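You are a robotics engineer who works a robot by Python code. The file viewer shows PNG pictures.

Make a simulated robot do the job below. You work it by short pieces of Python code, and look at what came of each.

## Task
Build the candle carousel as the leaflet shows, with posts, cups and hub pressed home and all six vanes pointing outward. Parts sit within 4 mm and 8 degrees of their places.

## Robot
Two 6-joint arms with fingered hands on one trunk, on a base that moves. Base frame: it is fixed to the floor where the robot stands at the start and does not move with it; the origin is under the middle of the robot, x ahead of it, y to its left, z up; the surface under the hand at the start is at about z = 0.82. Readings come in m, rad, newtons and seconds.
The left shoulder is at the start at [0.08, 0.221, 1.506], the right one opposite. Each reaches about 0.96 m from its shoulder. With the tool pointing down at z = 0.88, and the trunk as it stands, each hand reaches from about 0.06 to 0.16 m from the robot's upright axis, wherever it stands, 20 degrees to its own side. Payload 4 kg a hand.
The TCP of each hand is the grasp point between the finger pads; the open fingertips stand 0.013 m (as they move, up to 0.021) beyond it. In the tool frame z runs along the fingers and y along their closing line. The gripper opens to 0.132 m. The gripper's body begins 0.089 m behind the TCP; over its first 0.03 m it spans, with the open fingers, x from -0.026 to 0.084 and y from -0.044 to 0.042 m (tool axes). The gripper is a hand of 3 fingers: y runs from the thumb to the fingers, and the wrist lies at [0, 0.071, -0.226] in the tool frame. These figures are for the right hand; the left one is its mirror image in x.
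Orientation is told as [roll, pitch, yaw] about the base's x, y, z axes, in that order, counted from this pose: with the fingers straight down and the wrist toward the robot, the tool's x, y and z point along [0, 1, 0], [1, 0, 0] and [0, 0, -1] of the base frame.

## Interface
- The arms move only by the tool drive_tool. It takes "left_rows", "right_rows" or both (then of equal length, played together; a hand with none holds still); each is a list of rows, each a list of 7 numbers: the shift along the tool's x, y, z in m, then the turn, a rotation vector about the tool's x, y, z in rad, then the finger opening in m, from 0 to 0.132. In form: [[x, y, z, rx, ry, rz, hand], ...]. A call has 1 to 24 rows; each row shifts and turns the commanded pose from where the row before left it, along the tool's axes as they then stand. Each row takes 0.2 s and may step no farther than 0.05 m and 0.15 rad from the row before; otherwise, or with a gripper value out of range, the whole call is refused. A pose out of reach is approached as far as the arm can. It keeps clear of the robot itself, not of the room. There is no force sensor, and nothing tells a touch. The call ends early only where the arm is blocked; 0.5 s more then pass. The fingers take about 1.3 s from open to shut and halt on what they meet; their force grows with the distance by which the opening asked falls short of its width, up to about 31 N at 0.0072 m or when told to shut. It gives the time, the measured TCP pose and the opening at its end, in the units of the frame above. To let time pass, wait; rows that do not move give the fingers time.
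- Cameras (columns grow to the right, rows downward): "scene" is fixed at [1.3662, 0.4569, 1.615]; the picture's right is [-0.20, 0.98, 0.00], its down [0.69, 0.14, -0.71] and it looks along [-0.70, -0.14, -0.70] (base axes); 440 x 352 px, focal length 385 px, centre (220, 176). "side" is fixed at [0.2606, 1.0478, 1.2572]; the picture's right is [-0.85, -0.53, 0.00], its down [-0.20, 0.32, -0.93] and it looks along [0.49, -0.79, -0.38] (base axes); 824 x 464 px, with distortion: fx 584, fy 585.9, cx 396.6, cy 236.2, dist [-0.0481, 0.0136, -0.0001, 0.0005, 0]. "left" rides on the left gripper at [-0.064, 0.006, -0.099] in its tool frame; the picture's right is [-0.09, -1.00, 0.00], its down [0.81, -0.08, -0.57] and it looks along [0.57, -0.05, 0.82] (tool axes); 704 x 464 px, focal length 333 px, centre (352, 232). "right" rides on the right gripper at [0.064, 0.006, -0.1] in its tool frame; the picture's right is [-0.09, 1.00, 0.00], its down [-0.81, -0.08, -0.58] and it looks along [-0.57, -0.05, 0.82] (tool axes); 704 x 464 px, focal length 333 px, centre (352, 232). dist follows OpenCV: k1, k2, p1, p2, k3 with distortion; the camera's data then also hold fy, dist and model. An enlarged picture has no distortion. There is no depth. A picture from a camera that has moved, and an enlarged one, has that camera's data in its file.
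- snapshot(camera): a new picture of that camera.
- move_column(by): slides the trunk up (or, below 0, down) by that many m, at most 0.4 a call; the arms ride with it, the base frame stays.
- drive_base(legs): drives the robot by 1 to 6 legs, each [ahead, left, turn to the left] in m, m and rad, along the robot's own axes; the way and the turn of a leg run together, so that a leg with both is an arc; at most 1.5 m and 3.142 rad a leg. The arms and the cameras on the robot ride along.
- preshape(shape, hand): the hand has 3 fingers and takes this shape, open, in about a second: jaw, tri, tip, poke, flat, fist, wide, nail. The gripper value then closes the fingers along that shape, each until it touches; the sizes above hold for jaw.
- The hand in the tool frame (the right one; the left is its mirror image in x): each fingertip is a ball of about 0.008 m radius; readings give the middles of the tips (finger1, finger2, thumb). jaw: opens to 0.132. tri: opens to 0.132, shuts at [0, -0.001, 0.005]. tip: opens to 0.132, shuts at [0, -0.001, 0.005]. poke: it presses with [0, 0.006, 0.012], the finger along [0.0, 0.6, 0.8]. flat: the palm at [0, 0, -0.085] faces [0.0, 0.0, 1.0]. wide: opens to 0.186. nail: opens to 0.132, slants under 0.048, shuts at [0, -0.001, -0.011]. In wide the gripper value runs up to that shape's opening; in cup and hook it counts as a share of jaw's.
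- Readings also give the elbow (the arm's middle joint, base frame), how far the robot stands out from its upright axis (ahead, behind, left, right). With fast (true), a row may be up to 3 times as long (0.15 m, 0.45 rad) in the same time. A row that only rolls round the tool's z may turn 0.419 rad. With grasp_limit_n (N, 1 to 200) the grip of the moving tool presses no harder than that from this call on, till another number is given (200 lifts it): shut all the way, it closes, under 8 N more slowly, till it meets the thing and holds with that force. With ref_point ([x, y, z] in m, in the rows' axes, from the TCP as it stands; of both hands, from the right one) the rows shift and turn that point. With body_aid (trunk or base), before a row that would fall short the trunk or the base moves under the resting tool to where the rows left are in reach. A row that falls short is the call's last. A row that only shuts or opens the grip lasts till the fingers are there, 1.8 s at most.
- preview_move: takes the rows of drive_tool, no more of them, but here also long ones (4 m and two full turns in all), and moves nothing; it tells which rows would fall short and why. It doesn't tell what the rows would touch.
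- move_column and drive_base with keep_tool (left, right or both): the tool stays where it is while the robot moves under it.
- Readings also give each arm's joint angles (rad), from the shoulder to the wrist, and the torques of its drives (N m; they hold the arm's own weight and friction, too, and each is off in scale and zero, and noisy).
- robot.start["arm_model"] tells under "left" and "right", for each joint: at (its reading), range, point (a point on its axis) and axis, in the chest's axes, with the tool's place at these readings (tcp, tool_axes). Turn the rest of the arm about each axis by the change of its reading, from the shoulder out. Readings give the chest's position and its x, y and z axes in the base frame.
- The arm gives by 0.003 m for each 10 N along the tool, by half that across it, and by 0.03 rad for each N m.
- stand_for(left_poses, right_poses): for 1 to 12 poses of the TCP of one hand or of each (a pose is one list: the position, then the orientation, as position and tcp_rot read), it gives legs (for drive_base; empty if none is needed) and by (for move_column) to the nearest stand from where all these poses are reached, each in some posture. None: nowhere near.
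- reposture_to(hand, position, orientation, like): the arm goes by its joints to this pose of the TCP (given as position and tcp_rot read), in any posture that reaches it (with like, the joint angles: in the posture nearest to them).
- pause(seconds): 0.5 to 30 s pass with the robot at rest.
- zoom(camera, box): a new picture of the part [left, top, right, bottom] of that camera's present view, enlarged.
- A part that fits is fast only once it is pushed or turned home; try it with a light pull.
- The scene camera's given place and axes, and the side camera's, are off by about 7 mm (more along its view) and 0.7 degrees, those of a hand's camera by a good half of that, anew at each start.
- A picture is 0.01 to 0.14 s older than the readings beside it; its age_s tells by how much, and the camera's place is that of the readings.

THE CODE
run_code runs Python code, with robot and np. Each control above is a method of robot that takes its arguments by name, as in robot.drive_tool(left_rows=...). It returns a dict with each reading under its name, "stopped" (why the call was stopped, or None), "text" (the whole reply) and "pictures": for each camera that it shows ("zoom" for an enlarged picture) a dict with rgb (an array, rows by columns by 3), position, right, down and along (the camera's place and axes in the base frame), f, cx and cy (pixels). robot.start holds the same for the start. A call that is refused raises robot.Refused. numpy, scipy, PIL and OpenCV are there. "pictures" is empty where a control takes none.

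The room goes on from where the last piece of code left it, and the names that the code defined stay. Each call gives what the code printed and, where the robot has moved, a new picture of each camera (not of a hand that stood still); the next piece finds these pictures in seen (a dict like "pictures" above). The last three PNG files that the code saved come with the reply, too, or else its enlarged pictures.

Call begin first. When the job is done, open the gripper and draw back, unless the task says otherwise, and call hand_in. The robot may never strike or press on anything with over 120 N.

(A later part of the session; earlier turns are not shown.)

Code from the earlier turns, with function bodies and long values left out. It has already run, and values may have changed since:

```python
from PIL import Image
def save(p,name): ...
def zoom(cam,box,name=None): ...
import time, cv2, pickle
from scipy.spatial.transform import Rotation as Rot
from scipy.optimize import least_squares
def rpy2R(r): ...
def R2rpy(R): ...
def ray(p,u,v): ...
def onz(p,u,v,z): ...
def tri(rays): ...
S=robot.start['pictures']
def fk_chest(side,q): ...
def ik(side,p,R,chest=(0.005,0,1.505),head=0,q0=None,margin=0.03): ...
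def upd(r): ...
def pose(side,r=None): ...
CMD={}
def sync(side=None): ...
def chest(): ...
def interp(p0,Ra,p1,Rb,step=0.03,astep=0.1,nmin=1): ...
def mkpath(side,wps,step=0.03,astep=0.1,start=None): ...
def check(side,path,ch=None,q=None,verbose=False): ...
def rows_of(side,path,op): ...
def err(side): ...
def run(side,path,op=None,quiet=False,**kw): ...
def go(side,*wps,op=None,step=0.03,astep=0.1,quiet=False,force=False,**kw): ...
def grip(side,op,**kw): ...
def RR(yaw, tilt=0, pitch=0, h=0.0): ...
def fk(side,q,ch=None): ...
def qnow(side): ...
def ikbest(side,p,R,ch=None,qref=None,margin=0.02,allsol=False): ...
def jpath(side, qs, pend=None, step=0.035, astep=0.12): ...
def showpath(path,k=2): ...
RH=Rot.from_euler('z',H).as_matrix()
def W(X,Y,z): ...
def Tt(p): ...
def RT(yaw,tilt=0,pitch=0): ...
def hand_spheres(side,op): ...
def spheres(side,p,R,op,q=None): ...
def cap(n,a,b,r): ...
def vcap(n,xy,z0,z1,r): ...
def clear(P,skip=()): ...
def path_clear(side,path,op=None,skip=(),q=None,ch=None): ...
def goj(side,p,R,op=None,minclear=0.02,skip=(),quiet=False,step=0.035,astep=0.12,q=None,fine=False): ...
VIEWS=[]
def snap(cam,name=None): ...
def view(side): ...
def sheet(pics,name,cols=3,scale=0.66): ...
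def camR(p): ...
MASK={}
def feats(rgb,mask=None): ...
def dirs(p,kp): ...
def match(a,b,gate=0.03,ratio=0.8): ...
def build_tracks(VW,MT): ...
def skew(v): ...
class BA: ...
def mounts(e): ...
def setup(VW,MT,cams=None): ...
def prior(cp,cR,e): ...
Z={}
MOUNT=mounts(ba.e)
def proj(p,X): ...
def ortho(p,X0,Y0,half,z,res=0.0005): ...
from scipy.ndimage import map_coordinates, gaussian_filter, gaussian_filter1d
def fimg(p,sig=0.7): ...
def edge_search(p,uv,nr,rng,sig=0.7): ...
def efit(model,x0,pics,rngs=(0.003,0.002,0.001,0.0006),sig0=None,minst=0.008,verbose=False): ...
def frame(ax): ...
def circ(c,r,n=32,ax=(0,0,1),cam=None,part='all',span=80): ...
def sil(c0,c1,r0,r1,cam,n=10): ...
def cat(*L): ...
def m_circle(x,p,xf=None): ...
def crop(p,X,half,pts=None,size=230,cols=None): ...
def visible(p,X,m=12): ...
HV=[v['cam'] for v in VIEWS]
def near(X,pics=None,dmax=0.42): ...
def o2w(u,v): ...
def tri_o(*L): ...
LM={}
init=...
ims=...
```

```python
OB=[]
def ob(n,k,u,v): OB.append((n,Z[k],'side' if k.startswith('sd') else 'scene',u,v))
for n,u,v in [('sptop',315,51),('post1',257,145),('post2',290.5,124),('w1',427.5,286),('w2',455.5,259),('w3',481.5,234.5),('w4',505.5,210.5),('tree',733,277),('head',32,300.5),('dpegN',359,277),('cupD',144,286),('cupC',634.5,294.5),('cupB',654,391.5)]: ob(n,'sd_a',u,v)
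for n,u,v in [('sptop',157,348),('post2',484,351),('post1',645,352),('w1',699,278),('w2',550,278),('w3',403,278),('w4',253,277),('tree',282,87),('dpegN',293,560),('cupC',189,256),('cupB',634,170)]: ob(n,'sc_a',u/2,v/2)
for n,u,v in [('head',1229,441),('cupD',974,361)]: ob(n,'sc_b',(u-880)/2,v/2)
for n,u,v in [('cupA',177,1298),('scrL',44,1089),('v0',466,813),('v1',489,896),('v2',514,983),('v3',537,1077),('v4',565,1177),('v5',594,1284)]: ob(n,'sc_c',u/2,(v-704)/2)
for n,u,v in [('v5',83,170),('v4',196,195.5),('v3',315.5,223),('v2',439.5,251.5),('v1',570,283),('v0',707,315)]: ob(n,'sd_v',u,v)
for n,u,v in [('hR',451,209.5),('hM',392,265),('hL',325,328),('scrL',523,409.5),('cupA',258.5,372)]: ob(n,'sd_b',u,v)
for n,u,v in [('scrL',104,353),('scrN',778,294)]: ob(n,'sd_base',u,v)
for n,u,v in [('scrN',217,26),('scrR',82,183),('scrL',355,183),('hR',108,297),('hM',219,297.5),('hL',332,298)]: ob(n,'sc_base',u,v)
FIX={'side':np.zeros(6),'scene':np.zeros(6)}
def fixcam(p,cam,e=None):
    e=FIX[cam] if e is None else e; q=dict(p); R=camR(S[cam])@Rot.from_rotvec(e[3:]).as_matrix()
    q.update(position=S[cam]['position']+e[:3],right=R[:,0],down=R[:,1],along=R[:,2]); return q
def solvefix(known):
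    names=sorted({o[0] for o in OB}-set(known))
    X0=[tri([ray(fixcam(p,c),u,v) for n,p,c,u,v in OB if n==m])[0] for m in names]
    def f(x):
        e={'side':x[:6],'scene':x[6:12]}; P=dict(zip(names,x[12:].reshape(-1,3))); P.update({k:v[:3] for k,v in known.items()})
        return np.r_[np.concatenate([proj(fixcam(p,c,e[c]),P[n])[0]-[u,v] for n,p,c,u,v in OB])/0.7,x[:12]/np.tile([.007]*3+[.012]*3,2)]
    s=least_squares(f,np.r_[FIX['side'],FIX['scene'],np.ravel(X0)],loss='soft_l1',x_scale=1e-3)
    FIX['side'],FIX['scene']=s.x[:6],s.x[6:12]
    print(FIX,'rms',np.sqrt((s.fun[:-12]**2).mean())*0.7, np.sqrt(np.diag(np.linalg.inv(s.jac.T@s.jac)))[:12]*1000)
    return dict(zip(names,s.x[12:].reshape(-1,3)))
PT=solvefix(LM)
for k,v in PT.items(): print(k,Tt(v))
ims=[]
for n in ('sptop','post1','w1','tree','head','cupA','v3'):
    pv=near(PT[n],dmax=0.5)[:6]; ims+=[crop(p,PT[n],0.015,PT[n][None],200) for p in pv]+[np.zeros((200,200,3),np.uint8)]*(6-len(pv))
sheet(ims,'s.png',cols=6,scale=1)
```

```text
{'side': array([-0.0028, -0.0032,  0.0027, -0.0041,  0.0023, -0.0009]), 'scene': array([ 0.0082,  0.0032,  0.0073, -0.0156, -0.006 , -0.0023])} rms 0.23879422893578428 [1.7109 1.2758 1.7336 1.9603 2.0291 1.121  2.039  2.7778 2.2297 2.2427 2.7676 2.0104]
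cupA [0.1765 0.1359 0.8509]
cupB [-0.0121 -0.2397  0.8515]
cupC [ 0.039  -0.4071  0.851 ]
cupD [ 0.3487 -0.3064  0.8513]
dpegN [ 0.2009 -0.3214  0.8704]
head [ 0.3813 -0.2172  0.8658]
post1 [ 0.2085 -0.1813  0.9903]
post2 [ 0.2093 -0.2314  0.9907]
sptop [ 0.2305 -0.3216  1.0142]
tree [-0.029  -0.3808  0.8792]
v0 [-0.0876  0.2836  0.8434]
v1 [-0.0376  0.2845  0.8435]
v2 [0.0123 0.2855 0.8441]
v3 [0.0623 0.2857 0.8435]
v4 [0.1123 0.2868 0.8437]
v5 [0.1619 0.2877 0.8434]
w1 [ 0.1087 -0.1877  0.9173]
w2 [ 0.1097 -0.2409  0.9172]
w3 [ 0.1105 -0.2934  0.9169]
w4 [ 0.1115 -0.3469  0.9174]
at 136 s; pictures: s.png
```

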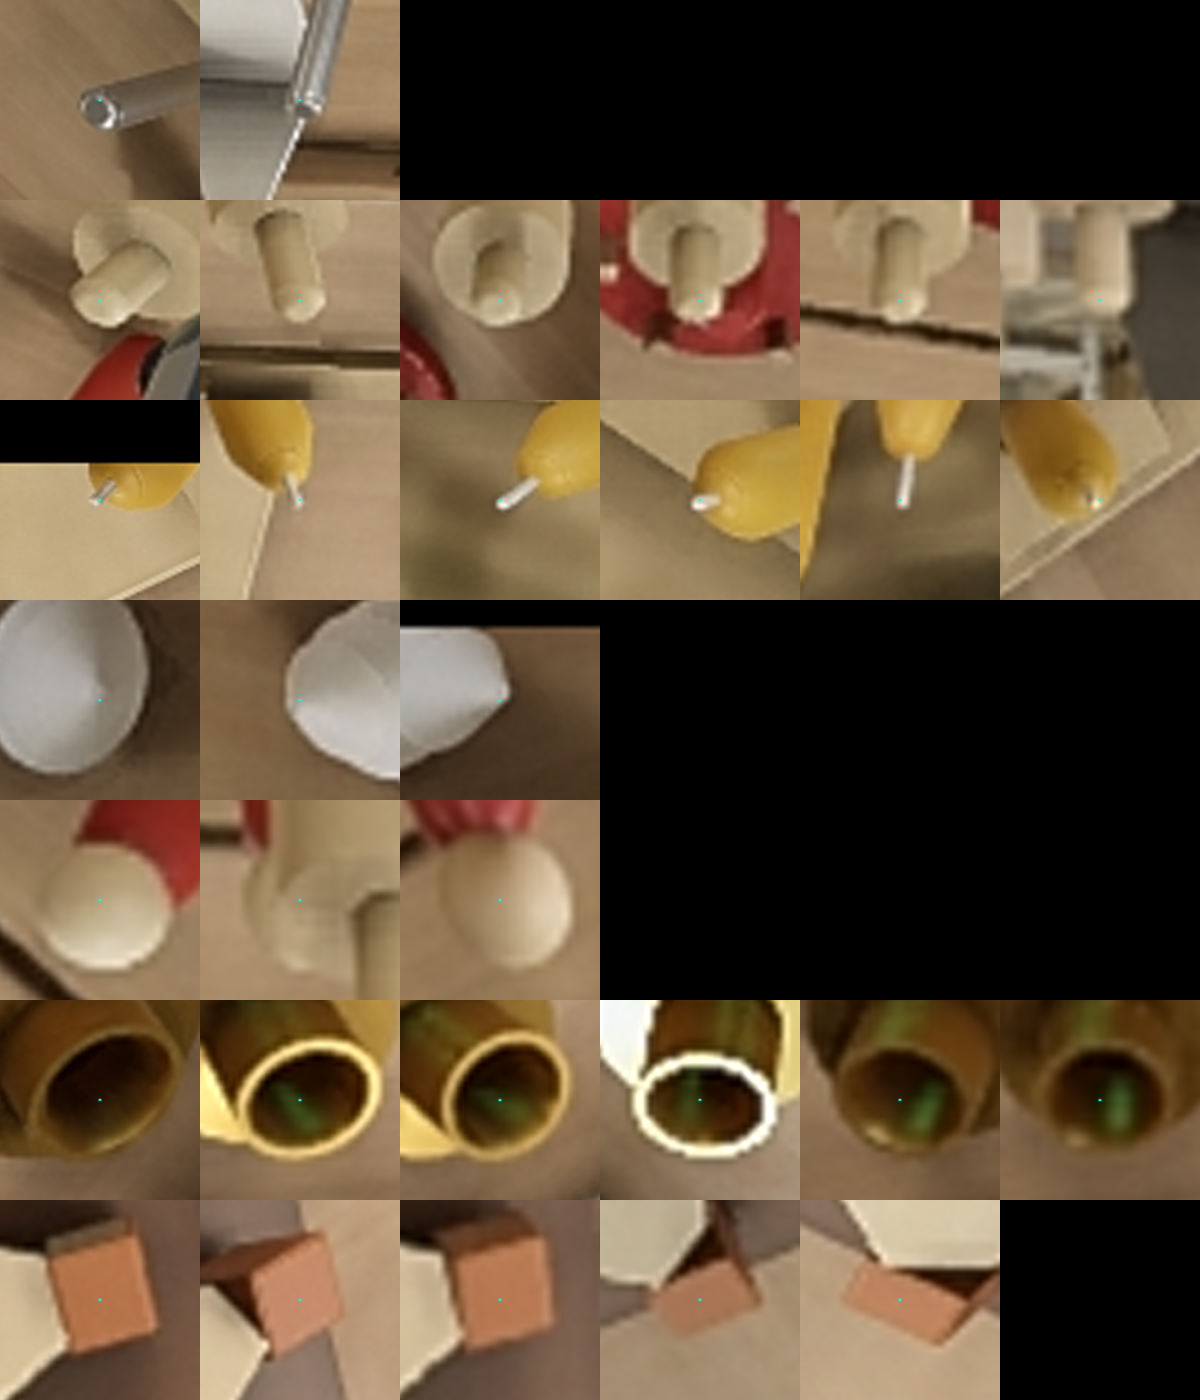

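```python
def uncrop(p,X,half,du,dv,size=200):
    c=proj(p,X)[0]; hp=half*p['f']/((X-p['position'])@p['along']); k=size/(2*hp); return c+np.array([du,dv])/k
picks={'sptop':[(-3,7),(3,8)],'post1':[(3,1),(5,4),(-3,5),(-4,7),(2,7)],'w1':[(-4,1),(-1,3),(2,4),(-2,3),(3,2),(-4,3)],'tree':[(-3,-9),(-3,5),(8,-11)],'head':[(8,6),None,(7,1)],'cupA':[(5,-7),(9,-1),(5,-4),(5,5),(2,3),(6,3)],'v3':[(5,-9),(-3,-6),(5,-9),(6,-1),(8,3)]}
for n,L in picks.items():
    pv=near(PT[n],dmax=0.5)[:6]
    X,e=tri([ray(p,*uncrop(p,PT[n],0.015,*d)) for p,d in zip(pv,L) if d]); print(n,(Tt(X)-Tt(PT[n]))*1000,np.round(np.array(e)*1000,2))
    if n not in('head',): LM[n]=X
PT=solvefix(LM); PT.update({k:v[:3] for k,v in LM.items()})
for k,v in PT.items(): print(k,Tt(v))
def zat(cam,X,half,name=None):
    # enlarged picture of a fixed camera round a 3D point, with the corrected pose
    q=fixcam(S[cam],cam); c=proj(q,X)[0]; hp=half*q['f']/((np.array(X)-q['position'])@q['along']); h,w=q['rgb'].shape[:2]
    hp=max(hp,h/12); hw=hp*w/h
    x0=min(max(c[0]-hw,0),w-2*hw); y0=min(max(c[1]-hp,0),h-2*hp)
    return fixcam(zoom(cam,[float(x0),float(y0),float(x0+2*hw),float(y0+2*hp)],name),cam)
def elev(p,xy,z0,z1,hw=0.025,res=0.0001,grid=0.005):
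    # picture on the vertical plane through xy that faces the camera
    d=np.r_[np.array(xy[:2])-p['position'][:2],0];d/=np.linalg.norm(d); e=np.cross(d,[0,0,1])
    a=np.arange(-hw,hw,res)+res/2; z=np.arange(z1,z0,-res)-res/2
    P=np.r_[xy[:2],0]+a[None,:,None]*e+z[:,None,None]*np.array([0,0,1])
    uv=(proj(p,P.reshape(-1,3))-0.5).astype(np.float32).reshape(len(z),len(a),2)
    im=cv2.remap(p['rgb'],uv[...,0],uv[...,1],cv2.INTER_CUBIC)
    for zz in np.arange(np.ceil(z0/grid),z1/grid)*grid:
        y=int(round((z1-zz)/res)); cv2.line(im,(0,y),(12,y),(0,255,255),1); cv2.putText(im,'%.0f'%(zz*1000),(14,y+4),0,0.38,(0,255,255),1)
        for aa in np.arange(-4,5)*0.005:
            if abs(aa)<hw: cv2.circle(im,(int(round((aa+hw)/res)),y),1,(255,0,255) if aa==0 else (0,255,255),-1)
    return im
ims=[]
for n in ('cupA','cupB','tree','head'):
    p=zat('side',[*PT[n][:2],0.85],0.045); ims.append(elev(p,PT[n],0.81,0.885,0.022))
sheet(ims,'s.png',cols=4,scale=1)
```

```text
sptop [0.7823 0.526  0.7571] [0.04 0.04]
post1 [0.6911 0.3761 0.2623] [0.74 0.48 0.11 0.71 0.34]
w1 [ 0.6156 -0.0364  0.015 ] [0.07 0.08 0.11 0.09 0.08 0.1 ]
tree [ 1.0853 -0.3952  0.5053] [0.31 0.4  0.4 ]
head [-0.5878  1.3471  0.7908] [0.16 0.16]
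cupA [-0.2501  0.9113  0.6297] [0.39 0.28 0.36 0.14 0.54 0.5 ]
v3 [-0.8128  0.9503 -0.7682] [0.09 0.36 0.08 0.26 0.1 ]
{'side': array([-0.0049, -0.0032,  0.0017, -0.0026,  0.0001, -0.0015]), 'scene': array([ 0.0082,  0.005 ,  0.0083, -0.016 , -0.0076, -0.0032])} rms 0.3920679181933716 [0.9186 0.5591 1.0803 0.9663 0.8969 0.8765 1.2775 1.5897 1.3881 1.6581 1.582  0.7975]
cupB [-0.0115 -0.2398  0.8518]
cupC [ 0.04   -0.4073  0.8516]
cupD [ 0.3497 -0.3059  0.8519]
dpegN [ 0.2018 -0.3212  0.8709]
head [ 0.3822 -0.2167  0.8663]
post2 [ 0.21   -0.2311  0.9911]
v0 [-0.0882  0.2837  0.8431]
v1 [-0.0382  0.2847  0.8432]
v2 [0.0117 0.2858 0.8439]
v4 [0.1118 0.2873 0.8435]
v5 [0.1614 0.2883 0.8433]
w2 [ 0.1104 -0.2408  0.9175]
w3 [ 0.1112 -0.2934  0.9174]
w4 [ 0.1123 -0.3468  0.9179]
scrL [0.0629 0.0969 0.8339]
scrR [ 0.066  -0.1036  0.8339]
scrN [-0.1096 -0.0061  0.8335]
hL [0.1752 0.0743 0.8435]
hM [ 0.1765 -0.0017  0.8434]
hR [ 0.1777 -0.0776  0.8434]
sptop [ 0.2313 -0.3211  1.015 ]
post1 [ 0.2092 -0.1809  0.9905]
w1 [ 0.1093 -0.1878  0.9173]
tree [-0.0279 -0.3812  0.8797]
cupA [0.1763 0.1368 0.8516]
v3 [0.0615 0.2866 0.8428]
at 136 s; pictures: s.png
```

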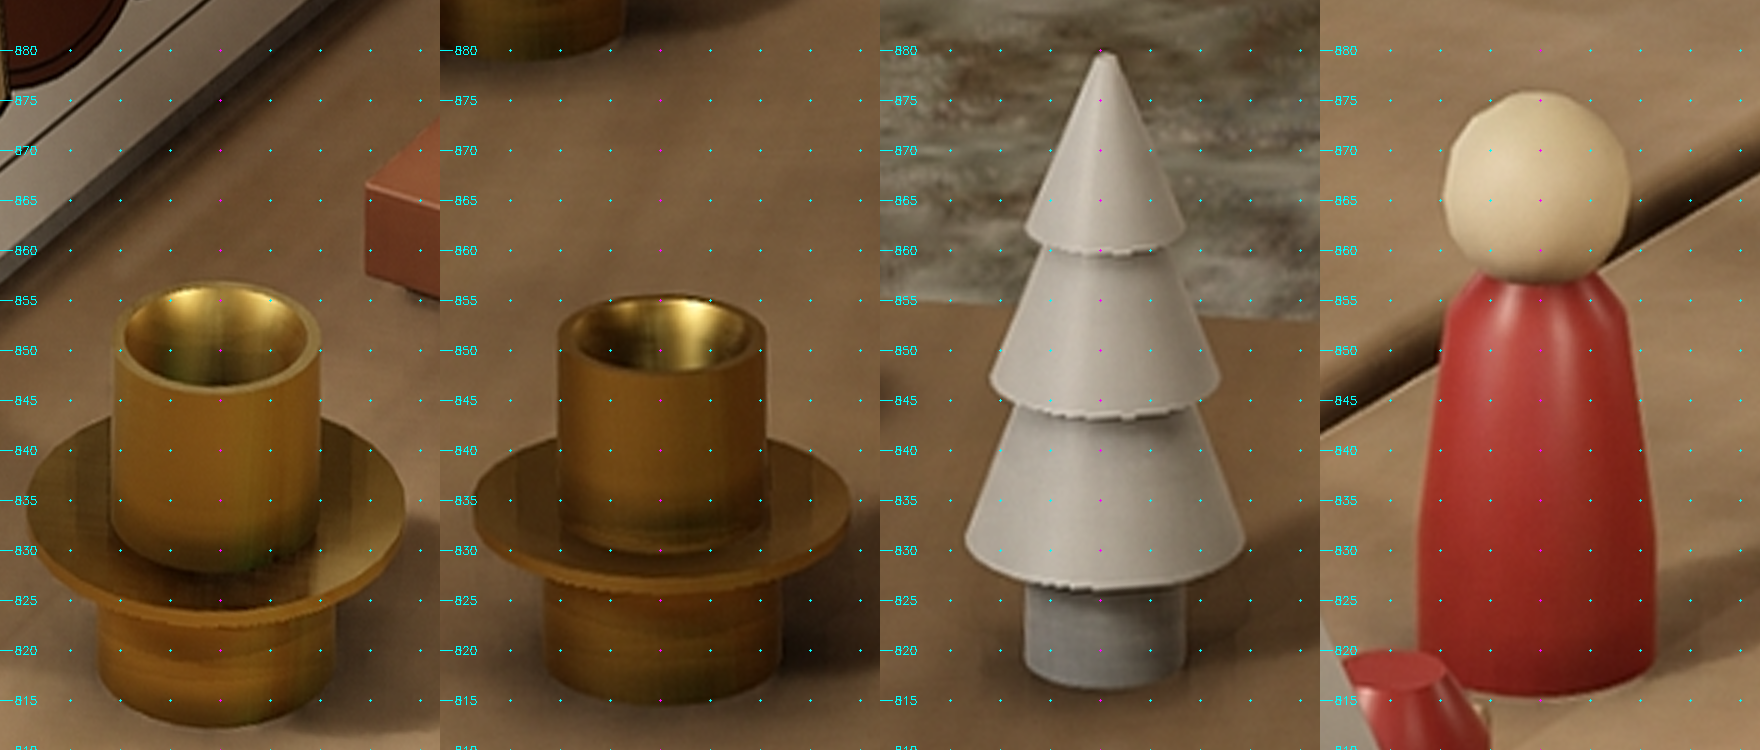

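```python
TZ=0.8195
ims=[]
p=zat('side',[*PT['post1'][:2],0.95],0.05); ims.append(elev(p,PT['post1'],0.905,1.0,0.02))
p=zat('side',[*PT['post1'][:2],0.86],0.05); ims.append(elev(p,PT['post1'],0.81,0.905,0.02))
p=zat('side',[*PT['w1'][:2],0.875],0.05); ims.append(elev(p,PT['w1'],0.825,0.92,0.02))
p=zat('side',[*PT['sptop'][:2],0.86],0.05); ims.append(elev(p,PT['sptop'],0.81,0.905,0.05))
out=np.concatenate([i[:950] for i in ims],1); Image.fromarray(out).save('s.png')
Z['sd_base']=fixcam(Z['sd_base'],'side'); Z['sc_base']=fixcam(Z['sc_base'],'scene')
PG={'bush':((402,138),(218,96.5)),'pR':((466,66),(117.5,106)),'pL':((326,275),(319,107)),'cFR':((277,80),(137,171)),'cNR':((634,133),(142,60)),'cNL':((546,306),(293,60)),'cFL':((149,238),(299.5,171))}
for n,(a,b) in PG.items():
    PT[n],e=tri([ray(Z['sd_base'],*a),ray(Z['sc_base'],*b)]); print(n,Tt(PT[n]),e)
ims=[elev(Z['sd_base'],PT[n],0.825,0.87,0.018) for n in ('bush','pL','cNL','cFR')]
sheet(ims,'s2.png',cols=4,scale=1)
```

```text
bush [ 0.0061 -0.0042  0.8658] [np.float64(0.00047785809108258825), np.float64(0.0004778580910825433)]
pR [ 0.0079 -0.0804  0.8566] [np.float64(0.00012962184857659098), np.float64(0.0001296218485764521)]
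pL [0.0057 0.0717 0.8567] [np.float64(0.00042617968692726453), np.float64(0.00042617968692724246)]
cFR [ 0.0671 -0.063   0.8493] [np.float64(0.00023419969053573787), np.float64(0.0002341996905358189)]
cNR [-0.0514 -0.0651  0.8492] [np.float64(0.0005665124205761161), np.float64(0.0005665124205760303)]
cNL [-0.0537  0.054   0.8493] [np.float64(0.000537205106080831), np.float64(0.0005372051060808407)]
cFL [0.0652 0.0558 0.8497] [np.float64(4.38627914019335e-05), np.float64(4.3862791401903166e-05)]
at 136 s; pictures: s2.png
```

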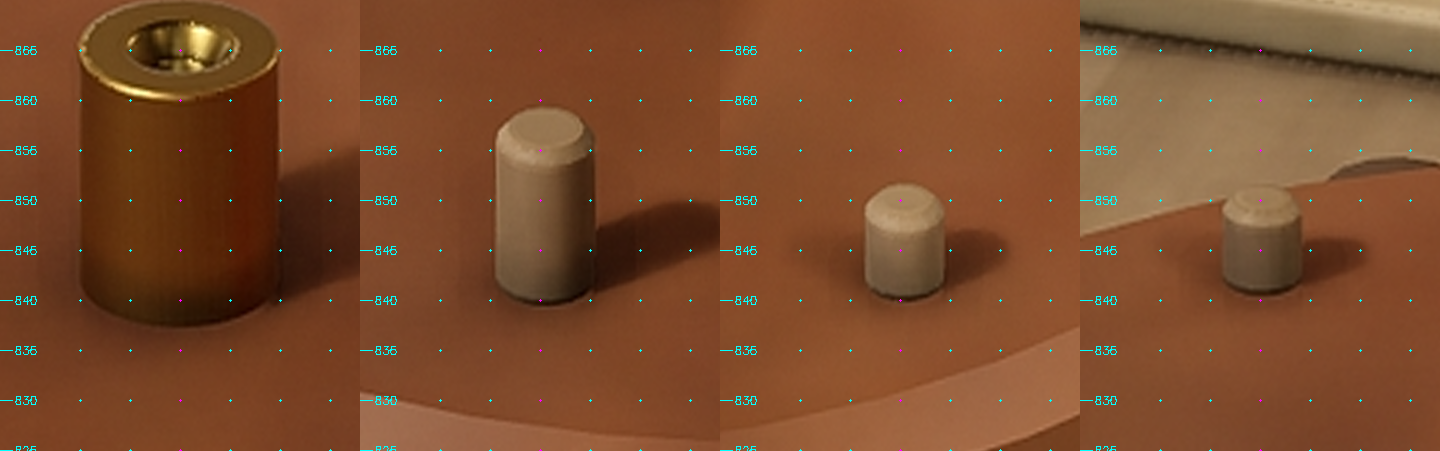

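View /workdir/runs/start0/s.png

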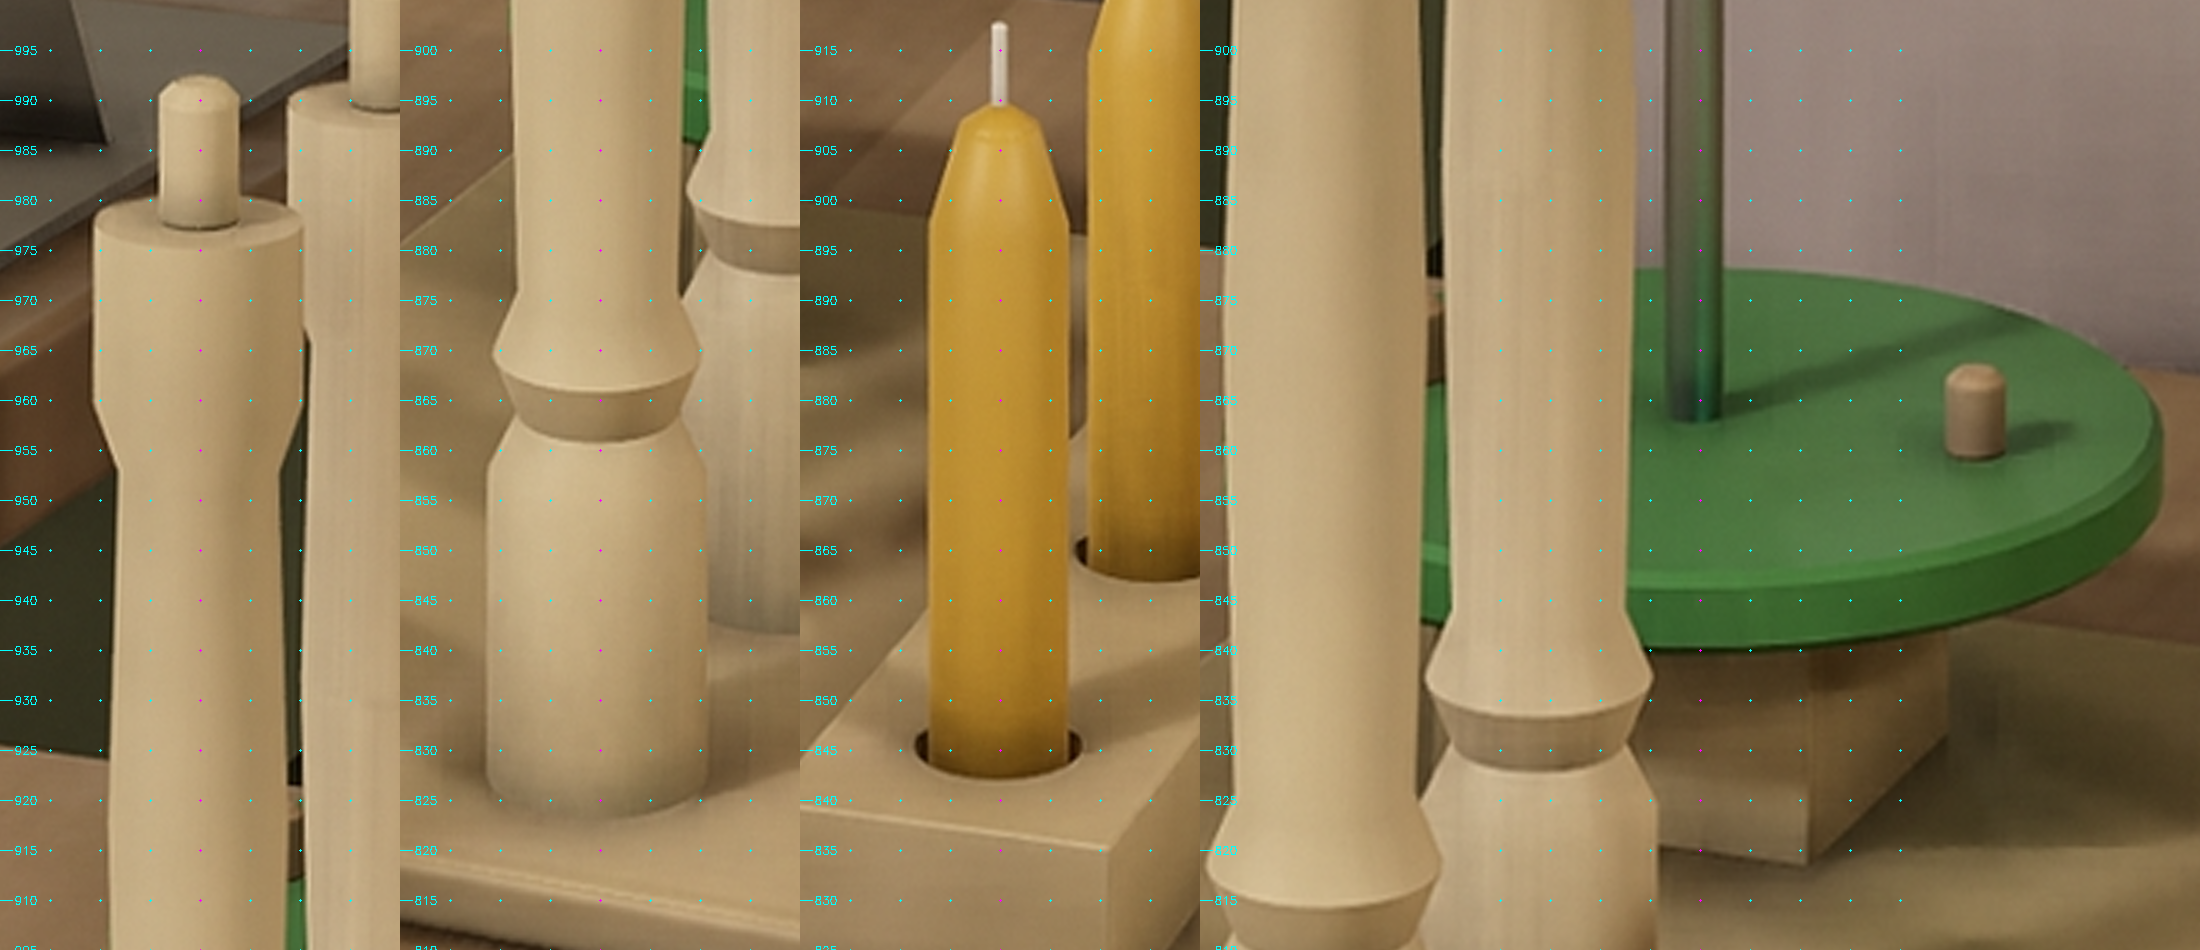

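```python
PT['hub']=onz(fixcam(Z['sc_b'],'scene'),(1588-880)/2,372/2,0.8335); print('hub',Tt(PT['hub']))
vcap('spindle',PT['sptop'],0.82,1.017,0.004); 
for k,a in enumerate(np.linspace(0,np.pi,6,endpoint=False)): cap(f'spindle_d{k}',np.r_[PT['sptop'][:2],0.8595]+0.042*np.array([np.cos(a),np.sin(a),0]),np.r_[PT['sptop'][:2],0.8595]-0.042*np.array([np.cos(a),np.sin(a),0]),0.006)
for n in ('post1','post2'): vcap(n,PT[n],0.82,0.992,0.011)
for n in ('w1','w2','w3','w4'): vcap(n,PT[n],0.82,0.918,0.007)
for n in 'ABCD': vcap('cup'+n,PT['cup'+n],0.82,0.852,0.017)
vcap('tree',PT['tree'],0.82,0.88,0.013); vcap('head',PT['head'],0.82,0.876,0.012); vcap('hub',PT['hub'],0.80,0.845,0.036)
cap('bar',PT['hL']-[0,0,.005],PT['hR']-[0,0,.005],0.014)
vcap('bush',PT['bush'],0.82,0.866,0.01)
for k in range(6): cap(f'v{k}',PT[f'v{k}']-[0,0,0.006],PT[f'v{k}']+RH@[0,-0.075,0.0],0.016)
c,h=chest(); print(Tt(c),h)
for cz in (1.58,1.45,1.35,1.25,1.15):
    ch=(np.r_[c[:2],cz],h); print('chest',cz)
    for nm,p in (('sp pick',np.r_[PT['sptop'][:2],0.985]),('sp place',np.r_[PT['bush'][:2],1.0])):
        for yaw in (-110,-90,-70):
            q=ikbest('right',p,RT(yaw,90),ch); print('  ',nm,yaw,None if q is None else q.round(2))
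    for nm,z in (('head',0.85),('cupD',0.845),('hub',0.84),('post1',0.97),('w1',0.885)):
        s=''
        for yaw in (-170,-150,-120,-90,90,120,150,170):
            for t in (0,15):
                q=ikbest('right',np.r_[PT[nm][:2],z],RT(yaw,t*(1 if yaw<0 else -1)),ch)
                if q is not None: s+=f' {yaw}/{t}'; break
        print('  ',nm,s)
```

```text
hub [ 0.3393 -0.1161  0.8335]
[-0.529  -0.0018  1.5798] 0.18923663839700214
chest 1.58
   sp pick -110 None
   sp pick -90 None
   sp pick -70 None
   sp place -110 [-0.8   0.02  0.    1.02  0.76  0.68  0.93]
   sp place -90 [-0.57 -0.1   0.    1.15 -0.26  0.54  1.8 ]
   sp place -70 [-0.27 -0.09  0.    1.13  2.04 -0.9  -0.69]
   head 
   cupD 
   hub 
   post1  -170/0 -150/0 -120/15 120/15 150/0 170/0
   w1  -170/0 -150/0 -120/0 -90/15 90/15 120/0 150/0 170/0
chest 1.45
   sp pick -110 [ 0.19  0.26  0.    1.09  1.92 -0.58 -0.42]
   sp pick -90 [ 0.35  0.37  0.    0.92  1.72 -1.07 -0.32]
   sp pick -70 None
   sp place -110 [-0.8  -0.14  0.    1.6   1.36  0.46  0.24]
   sp place -90 [-0.57 -0.26  0.    1.71 -0.85  0.18  2.41]
   sp place -70 [-0.27 -0.24  0.    1.69  1.69 -0.78 -0.16]
   head 
   cupD 
   hub 
   post1  -150/0 -120/0 -90/0 90/0 120/0 150/0 170/0
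   w1  -150/0 -120/0 -90/0 90/0 120/0 150/0 170/0
chest 1.35
   sp pick -110 [ 0.19  0.2   0.    1.46  1.42 -0.55  0.18]
   sp pick -90 [ 0.35  0.3   0.    1.33  1.54 -1.05  0.07]
   sp pick -70 [ 0.45  0.5   0.    1.02  1.57 -1.5  -0.05]
   sp place -110 [-0.8  -0.16  0.    1.91 -1.2  -0.49  2.73]
   sp place -90 [-0.57 -0.28  0.    2.02  0.67 -0.22  0.92]
   sp place -70 [-0.27 -0.26  0.    2.01  1.4  -0.79  0.25]
   head 
   cupD 
   hub 
   post1  -150/0 -120/0 -90/0 90/0 120/0 150/0 170/0
   w1  -150/0 -120/0 -90/0 90/0 120/0 150/0 170/0
chest 1.25
   sp pick -110 [ 0.19  0.24  0.    1.7   1.02 -0.65  0.65]
   sp pick -90 [ 0.35  0.32  0.    1.59  1.38 -1.08  0.39]
   sp pick -70 [ 0.45  0.5   0.    1.32  1.55 -1.5   0.24]
   sp place -110 [-0.8  -0.1   0.    2.15 -0.8  -0.65  2.26]
   sp place -90 [-0.56 -0.22  0.    2.26  0.28 -0.5   1.32]
   sp place -70 [-0.27 -0.2   0.    2.25  1.13 -0.89  0.64]
   head 
   cupD 
   hub 
   post1  -170/15 -150/0 -120/0 -90/0 90/0 120/0 150/0 170/0
   w1  -170/15 -150/0 -120/0 -90/15 90/15 120/0 150/0 170/0
chest 1.15
   sp pick -110 [ 0.19  0.34  0.    1.87  0.78 -0.82  0.97]
   sp pick -90 [ 0.35  0.41  0.    1.75  1.26 -1.15  0.67]
   sp pick -70 [ 0.45  0.57  0.    1.49  1.53 -1.51  0.5 ]
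   sp place -110 [-0.8   0.05  0.    2.33 -0.59 -0.9   1.96]
   sp place -90 [-0.56 -0.05  0.    2.45  0.18 -0.84  1.45]
   sp place -70 [-0.27 -0.04  0.    2.43  0.93 -1.07  1.  ]
   head 
   cupD 
   hub  -150/15 -120/15 150/15
   post1  -170/15 -150/0 -120/0 -90/15 120/0 150/0 170/0
   w1  -170/15 -150/0 -120/0 120/0 150/0 170/0
at 136 s; pictures: none, as the robot has not moved
```

```python
def hcam(p,side,pr=None):
    # corrected pose of a hand picture from the TCP reading and the solved mount
    P,R=pr or pose(side); t,Rm=MOUNT[side]; q=dict(p); Rc=R@Rm
    q.update(position=P+R@t,right=Rc[:,0],down=Rc[:,1],along=Rc[:,2]); return q
SC=fixcam(S['scene'],'scene'); SD=fixcam(S['side'],'side')
print('table corners',[Tt(onz(SC,u,v,TZ)) for u,v in ((74,148.5),(367,149),(2,330),(436,330))])
goj('left',W(-0.2,0.2,1.1),RT(-120)); a=hcam(snap('left'),'left')
goj('left',W(-0.15,0.1,1.02),RT(-120)); b=hcam(snap('left'),'left')
sheet([a,b],'s.png',cols=2,scale=1)
ims=[]
for k in (0,7,8):
    im=HV[k]['rgb'].copy(); ims.append(im)
sheet(ims,'s2.png',cols=3,scale=1)
```

```text
table corners [array([-0.1317, -0.4865,  0.8195]), array([-0.1474,  0.4326,  0.8195]), array([ 0.4422, -0.4724,  0.8195]), array([0.4223, 0.4383, 0.8195])]
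left at [0.3893 0.4796 1.1001] err mm/deg [ 2.47 -0.03  0.1 ] [-0.05  0.02 -0.15] open 0.1317
left at [0.4555 0.3888 1.0186] err mm/deg [ 0.69 -2.07 -1.4 ] [ 0.09  0.09 -0.15] open 0.1317
at 151 s; pictures: scene, left, side, s.png
```

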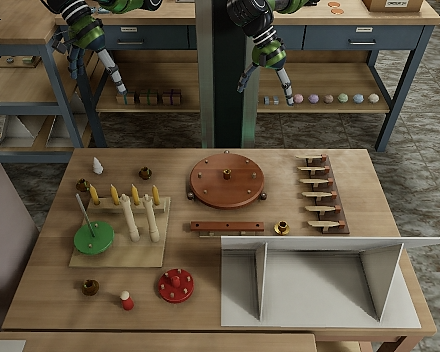

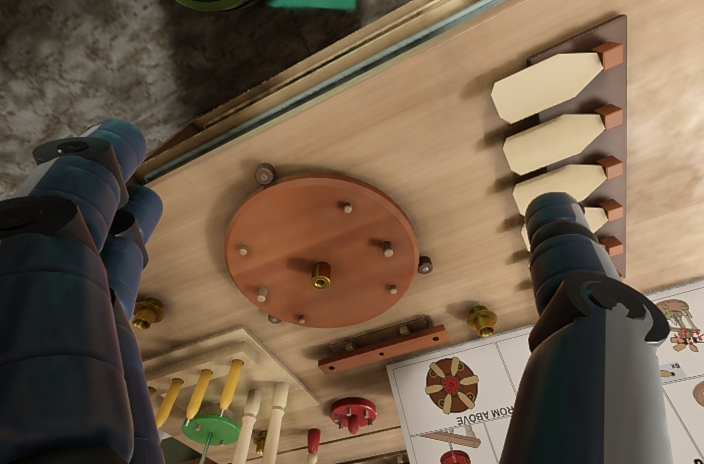

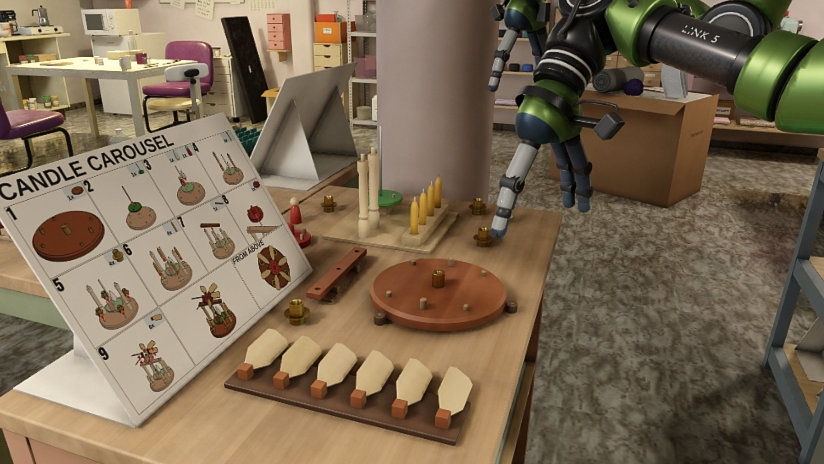

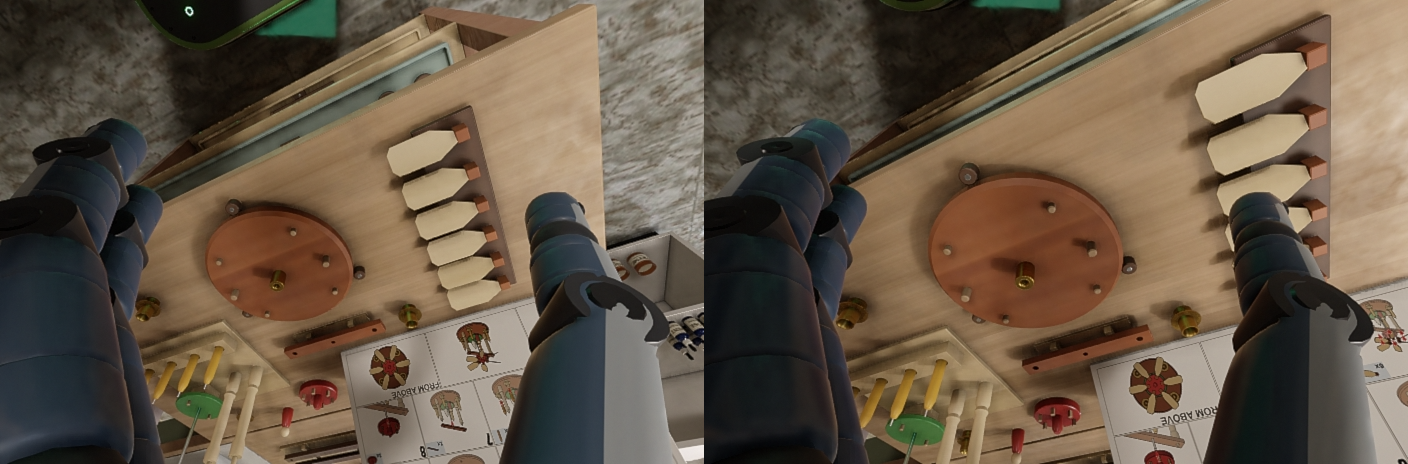

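```python
print('leg foot',Tt(onz(a,429,7,0)),Tt(onz(a,190,137,0)))
for z in (0.05,0.15,0.25,0.35): print(z,'base front',Tt(onz(a,250,32,z)),Tt(onz(a,280,12,z)),'shelf edge',Tt(onz(a,300,75,z)))
# pillar from silhouettes
def hline(p,u,v):
    o,d=ray(p,u,v); n=np.array([-d[1],d[0]]);n/=np.linalg.norm(n); return o[:2],n
Ls=[hline(SD,378,60),hline(SD,492,100),hline(HV[7],137,210),hline(HV[7],65,42),hline(HV[8],100,0)]
def f(x): return [abs((x[:2]-o)@n)-x[2] for o,n in Ls[:3]]
s=least_squares(f,[0.98,-0.27,0.17]); print('pillar',s.x,Tt(np.r_[s.x[:2],0]),[abs((s.x[:2]-o)@n) for o,n in Ls])
cap('pillar',[*s.x[:2],0],[*s.x[:2],2.5],s.x[2]+0.005)
goj('left',W(-0.2,0.25,1.13),RT(-120),op=0.06)
q=qnow('left'); q[0]=-1.0
for s_ in (1,-1):
    q[0]=1.4*s_; print(s_,Tt(fk('left',q)[0]))
```

```text
leg foot [-0.1273  0.4215  0.    ] [-0.1068 -0.492   0.    ]
0.05 base front [-0.2917 -0.0875  0.05  ] [-0.2976  0.0195  0.05  ] shelf edge [-0.1284 -0.0106  0.05  ]
0.15 base front [-0.288  -0.0603  0.15  ] [-0.2934  0.0374  0.15  ] shelf edge [-0.139  0.01   0.15 ]
0.25 base front [-0.2844 -0.033   0.25  ] [-0.2892  0.0553  0.25  ] shelf edge [-0.1495  0.0305  0.25  ]
0.35 base front [-0.2807 -0.0058  0.35  ] [-0.2851  0.0732  0.35  ] shelf edge [-0.1601  0.051   0.35  ]
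pillar [ 1.018  -0.3905  0.1551] [ 0.2555 -0.7737  0.    ] [np.float64(0.15510065275494808), np.float64(0.1551006527193711), np.float64(0.15510065287377628), np.float64(0.1594511954186656), np.float64(0.1899005654206338)]
left at [0.3819 0.528  1.131 ] err mm/deg [ 4.52 -0.73  1.  ] [ 0.09  0.09 -0.09] open 0.0493
1 [-0.4764  0.4724  1.1329]
-1 [-0.3466 -0.0138  1.1332]
at 153 s; pictures: scene, left, side
```

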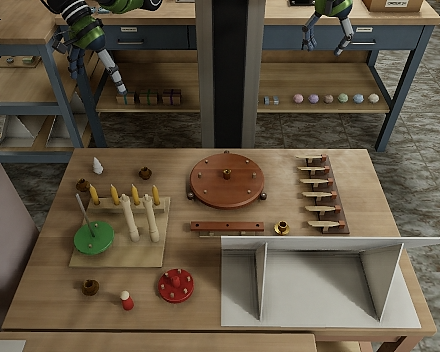

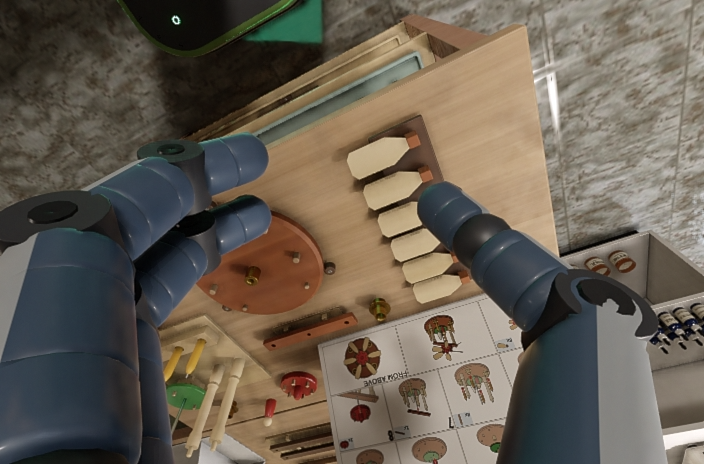

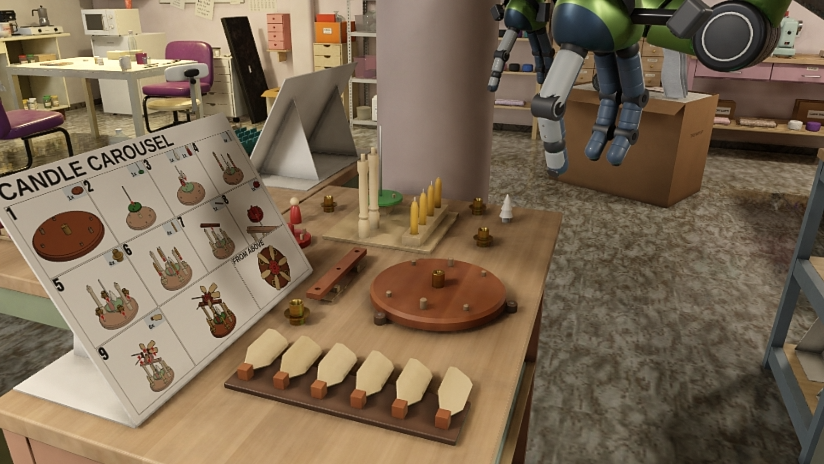

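```python
o,n=hline(SC,19,198); print('pillar check',abs((s.x[:2]-o)@n))
q=qnow('left'); q[0]=1.2; q[1]=0.1; q[3]=2.0; QPARK_L=q.copy()
path=jpath('left',[q]); showpath(path,3); run('left',path)
c,h=chest(); ch=(np.r_[c[:2],1.38],h)
Rsp=RT(-75,90); psp=np.r_[PT['sptop'][:2],0.985]
pre=psp-Rsp[:,2]*0.12+[0,0,0.06]
qs=ikbest('right',pre,Rsp,ch,allsol=True); print(qs,qnow('right'))
for q in qs:
    path=jpath('right',[q]); showpath(path,3); print(path_clear('right',path))
```

```text
pillar check 0.26374240707213364
[0.381 0.557 1.127] [  -0.    0. -103.]
[0.369 0.652 1.12 ] [ -0.   0. -84.]
[0.331 0.73  1.119] [ -0.   0. -68.]
[0.268 0.801 1.12 ] [ -0.  -0. -53.]
[0.187 0.852 1.123] [ -0.  -0. -39.]
[0.144 0.869 1.126] [ -0.  -0. -32.]
left at [0.1452 0.8703 1.1259] err mm/deg [0.83 1.33 0.01] [-0.03  0.16 -0.12] open 0.0598
[array([ 0.6052,  0.1865,  0.    ,  1.5668,  1.5673, -1.5665,  0.1854]), array([ 0.6048,  0.1861,  0.    ,  1.5669, -1.5743,  1.566 , -2.9565])] [ 0.403  0.117  0.     1.963  0.733 -1.876  1.993]
[ 0.643 -0.     1.119] [   3.    2. -105.]
[0.677 0.009 1.119] [ 14.   8. -94.]
[0.709 0.018 1.128] [ 27.  11. -83.]
[0.742 0.025 1.148] [ 43.  12. -73.]
[0.774 0.025 1.183] [ 63.   9. -65.]
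[0.795 0.009 1.226] [ 82.   3. -63.]
[ 0.801 -0.003  1.245] [ 90.   0. -64.]
((0.185, 'spindle', 11), np.float64(3.1284997909106176e-08))
[ 0.651 -0.014  1.119] [   5.   -1. -109.]
[ 0.705 -0.053  1.123] [  21.   -6. -107.]
[ 0.75  -0.096  1.143] [  37.  -14. -107.]
[ 0.785 -0.138  1.175] [  52.  -25. -109.]
[ 0.81  -0.172  1.217] [  68.  -38. -114.]
[ 0.826 -0.193  1.264] [  90.  -52. -126.]
[ 0.834 -0.199  1.311] [ 124.  -62. -152.]
[ 0.837 -0.191  1.351] [171. -63. 167.]
[ 0.838 -0.171  1.38 ] [-154.  -51.  138.]
[ 0.838 -0.145  1.395] [-135.  -33.  124.]
[ 0.838 -0.117  1.396] [-122.  -14.  117.]
[ 0.839 -0.092  1.386] [-113.    7.  114.]
[ 0.841 -0.074  1.369] [-105.   28.  114.]
[ 0.843 -0.062  1.347] [-95.  49. 116.]
[ 0.844 -0.056  1.326] [-79.  69. 127.]
[ 0.844 -0.052  1.307] [   6.   82. -151.]
[ 0.842 -0.049  1.292] [ 66.  66. -94.]
[ 0.837 -0.042  1.279] [ 78.  47. -82.]
[ 0.829 -0.031  1.268] [ 84.  28. -76.]
[ 0.814 -0.015  1.255] [ 88.  11. -69.]
[ 0.801 -0.003  1.245] [ 90.  -0. -64.]
((0.0663, 'pillar', 24), np.float64(1.1538169412998678e-07))
at 157 s; pictures: scene, left, side
```

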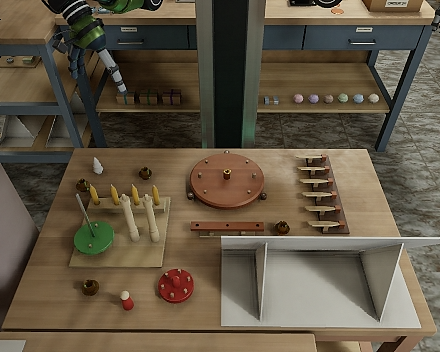

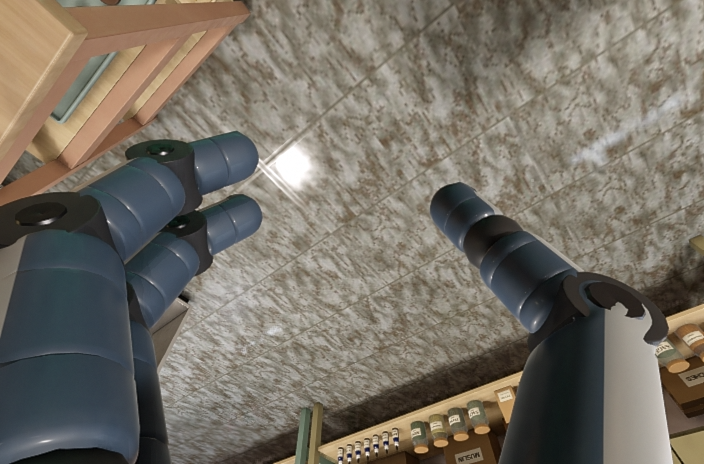

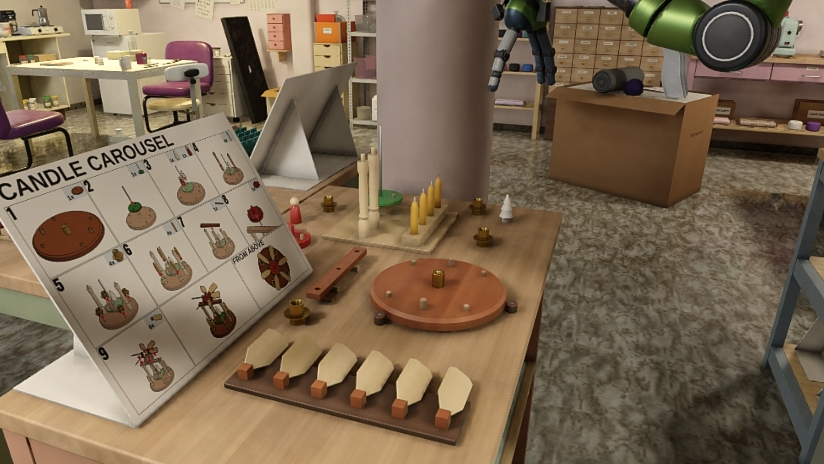

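```python
Ls=[hline(SD,378,60),hline(SD,492,100),hline(SC,19,198)]
s=least_squares(lambda x:[abs((x[:2]-o)@n)-x[2] for o,n in Ls],[0.96,-0.27,0.15]); print('pillar',s.x,Tt(np.r_[s.x[:2],0]))
cap('pillar',[*s.x[:2],0],[*s.x[:2],2.5],s.x[2]+0.005)
def config_clear(side,p,R,op,ch,skip=(),qref=None):
    q=ikbest(side,p,R,ch,qref)
    if q is None: return None
    L=hand_spheres(side,op); P=np.c_[L[:,:3]@R.T+p,L[:,3]]; pts=fk(side,q,ch)[2]
    P=np.r_[P,[[*(pts[5]*(1-t)+pts[3]*t),0.065] for t in np.linspace(0,1,10)],[[*(pts[1]*(1-t)+pts[3]*t),0.075] for t in np.linspace(0,1,8)]]
    res=clear(P[P[:,2]>0],skip); k=sorted(res,key=res.get)[:3]
    return q.round(2),[(n,round(float(res[n]),3)) for n in k]
for yaw in (-75,-85,-95,-105):
    print(yaw,config_clear('right',psp,RT(yaw,90),0.04,ch,('spindle',),qs[0]),config_clear('right',np.r_[PT['bush'][:2],1.0],RT(yaw,90),0.04,ch,('spindle',),qs[0]))
```

```text
pillar [ 0.9564 -0.2745  0.1426] [ 0.2169 -0.6481  0.    ]
-75 (array([ 0.43,  0.46,  0.  ,  0.99,  1.59, -1.4 , -0.12]), [('w4', 0.016), ('post2', 0.04), ('w3', 0.041)]) (array([-0.34, -0.28,  0.  ,  1.93,  1.46, -0.63,  0.14]), [('bush', 0.112), ('table', 0.115), ('w1', 0.18)])
-85 (array([ 0.38,  0.35,  0.  ,  1.16,  1.59, -1.17, -0.06]), [('w4', 0.023), ('w3', 0.025), ('post2', 0.033)]) (array([-0.49, -0.29,  0.  ,  1.94,  1.31, -0.31,  0.27]), [('bush', 0.112), ('table', 0.115), ('w1', 0.182)])
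-95 (array([ 0.32,  0.27,  0.  ,  1.28,  1.58, -0.93, -0.03]), [('w3', 0.016), ('post2', 0.024), ('w4', 0.037)]) (array([-0.63, -0.26,  0.  ,  1.92, -0.23, -0.09,  1.81]), [('bush', 0.112), ('table', 0.114), ('w1', 0.184)])
-105 (array([ 0.24,  0.22,  0.  ,  1.34,  1.57, -0.67, -0.  ]), [('w3', 0.018), ('post2', 0.018), ('w2', 0.031)]) (array([-0.75, -0.2 ,  0.  ,  1.86,  1.86,  0.33, -0.3 ]), [('table', 0.111), ('bush', 0.112), ('v0', 0.18)])
at 157 s; pictures: none, as the robot has not moved
```

```python
Rsp=RT(-77,90); psp=np.r_[PT['sptop'][:2],0.992]
pre=psp-Rsp[:,2]*0.10+[0,0,0.05]
q=ikbest('right',pre,Rsp,ch,qs[0]); print(q)
path=jpath('right',[q]); print(path_clear('right',path)); run('right',path,op=0.04)
def column(by,keep=None):
    kw={'keep_tool':keep} if keep else {}
    r=upd(robot.move_column(by=float(by),**kw)); sync(); print('chest',r['chest position'],r['trunk travel left (down, up)'])
column(-0.2)
def settle(side,p,R,tol=0.001,n=3,quiet=True):
    # close the loop on the readings
    for k in range(n):
        P,Rr=pose(side); d=np.array(p)-P; dr=Rot.from_matrix(R@Rr.T).as_rotvec()
        if np.linalg.norm(d)<tol and np.linalg.norm(dr)<0.004: break
        go(side,(CMD[side][0]+d,Rot.from_rotvec(dr).as_matrix()@CMD[side][1]),quiet=quiet)
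    P,Rr=pose(side); print('settled',k,((P-p)*1000).round(1),np.degrees(Rot.from_matrix(Rr@R.T).as_rotvec()).round(2))
go('right',(psp-Rsp[:,2]*0.05,Rsp))
```

```text
[ 0.5591  0.1948  0.      1.547   1.5535 -1.4866  0.1746]
((0.0859, 'pillar', 17), np.float64(3.189330682065536e-08))
right at [0.8188 0.007  1.2407] err mm/deg [ 1.46 -1.87 -1.3 ] [0.09 0.09 0.05] open 0.0411
chest [0.1017, 0.2185, 1.3785] [-0.632, 0.208]
right at [0.8615 0.0336 0.9894] err mm/deg [-1.56  4.48 -2.6 ] [0.11 0.04 0.05] open 0.0411
at 165 s; pictures: scene, right, left, side
```

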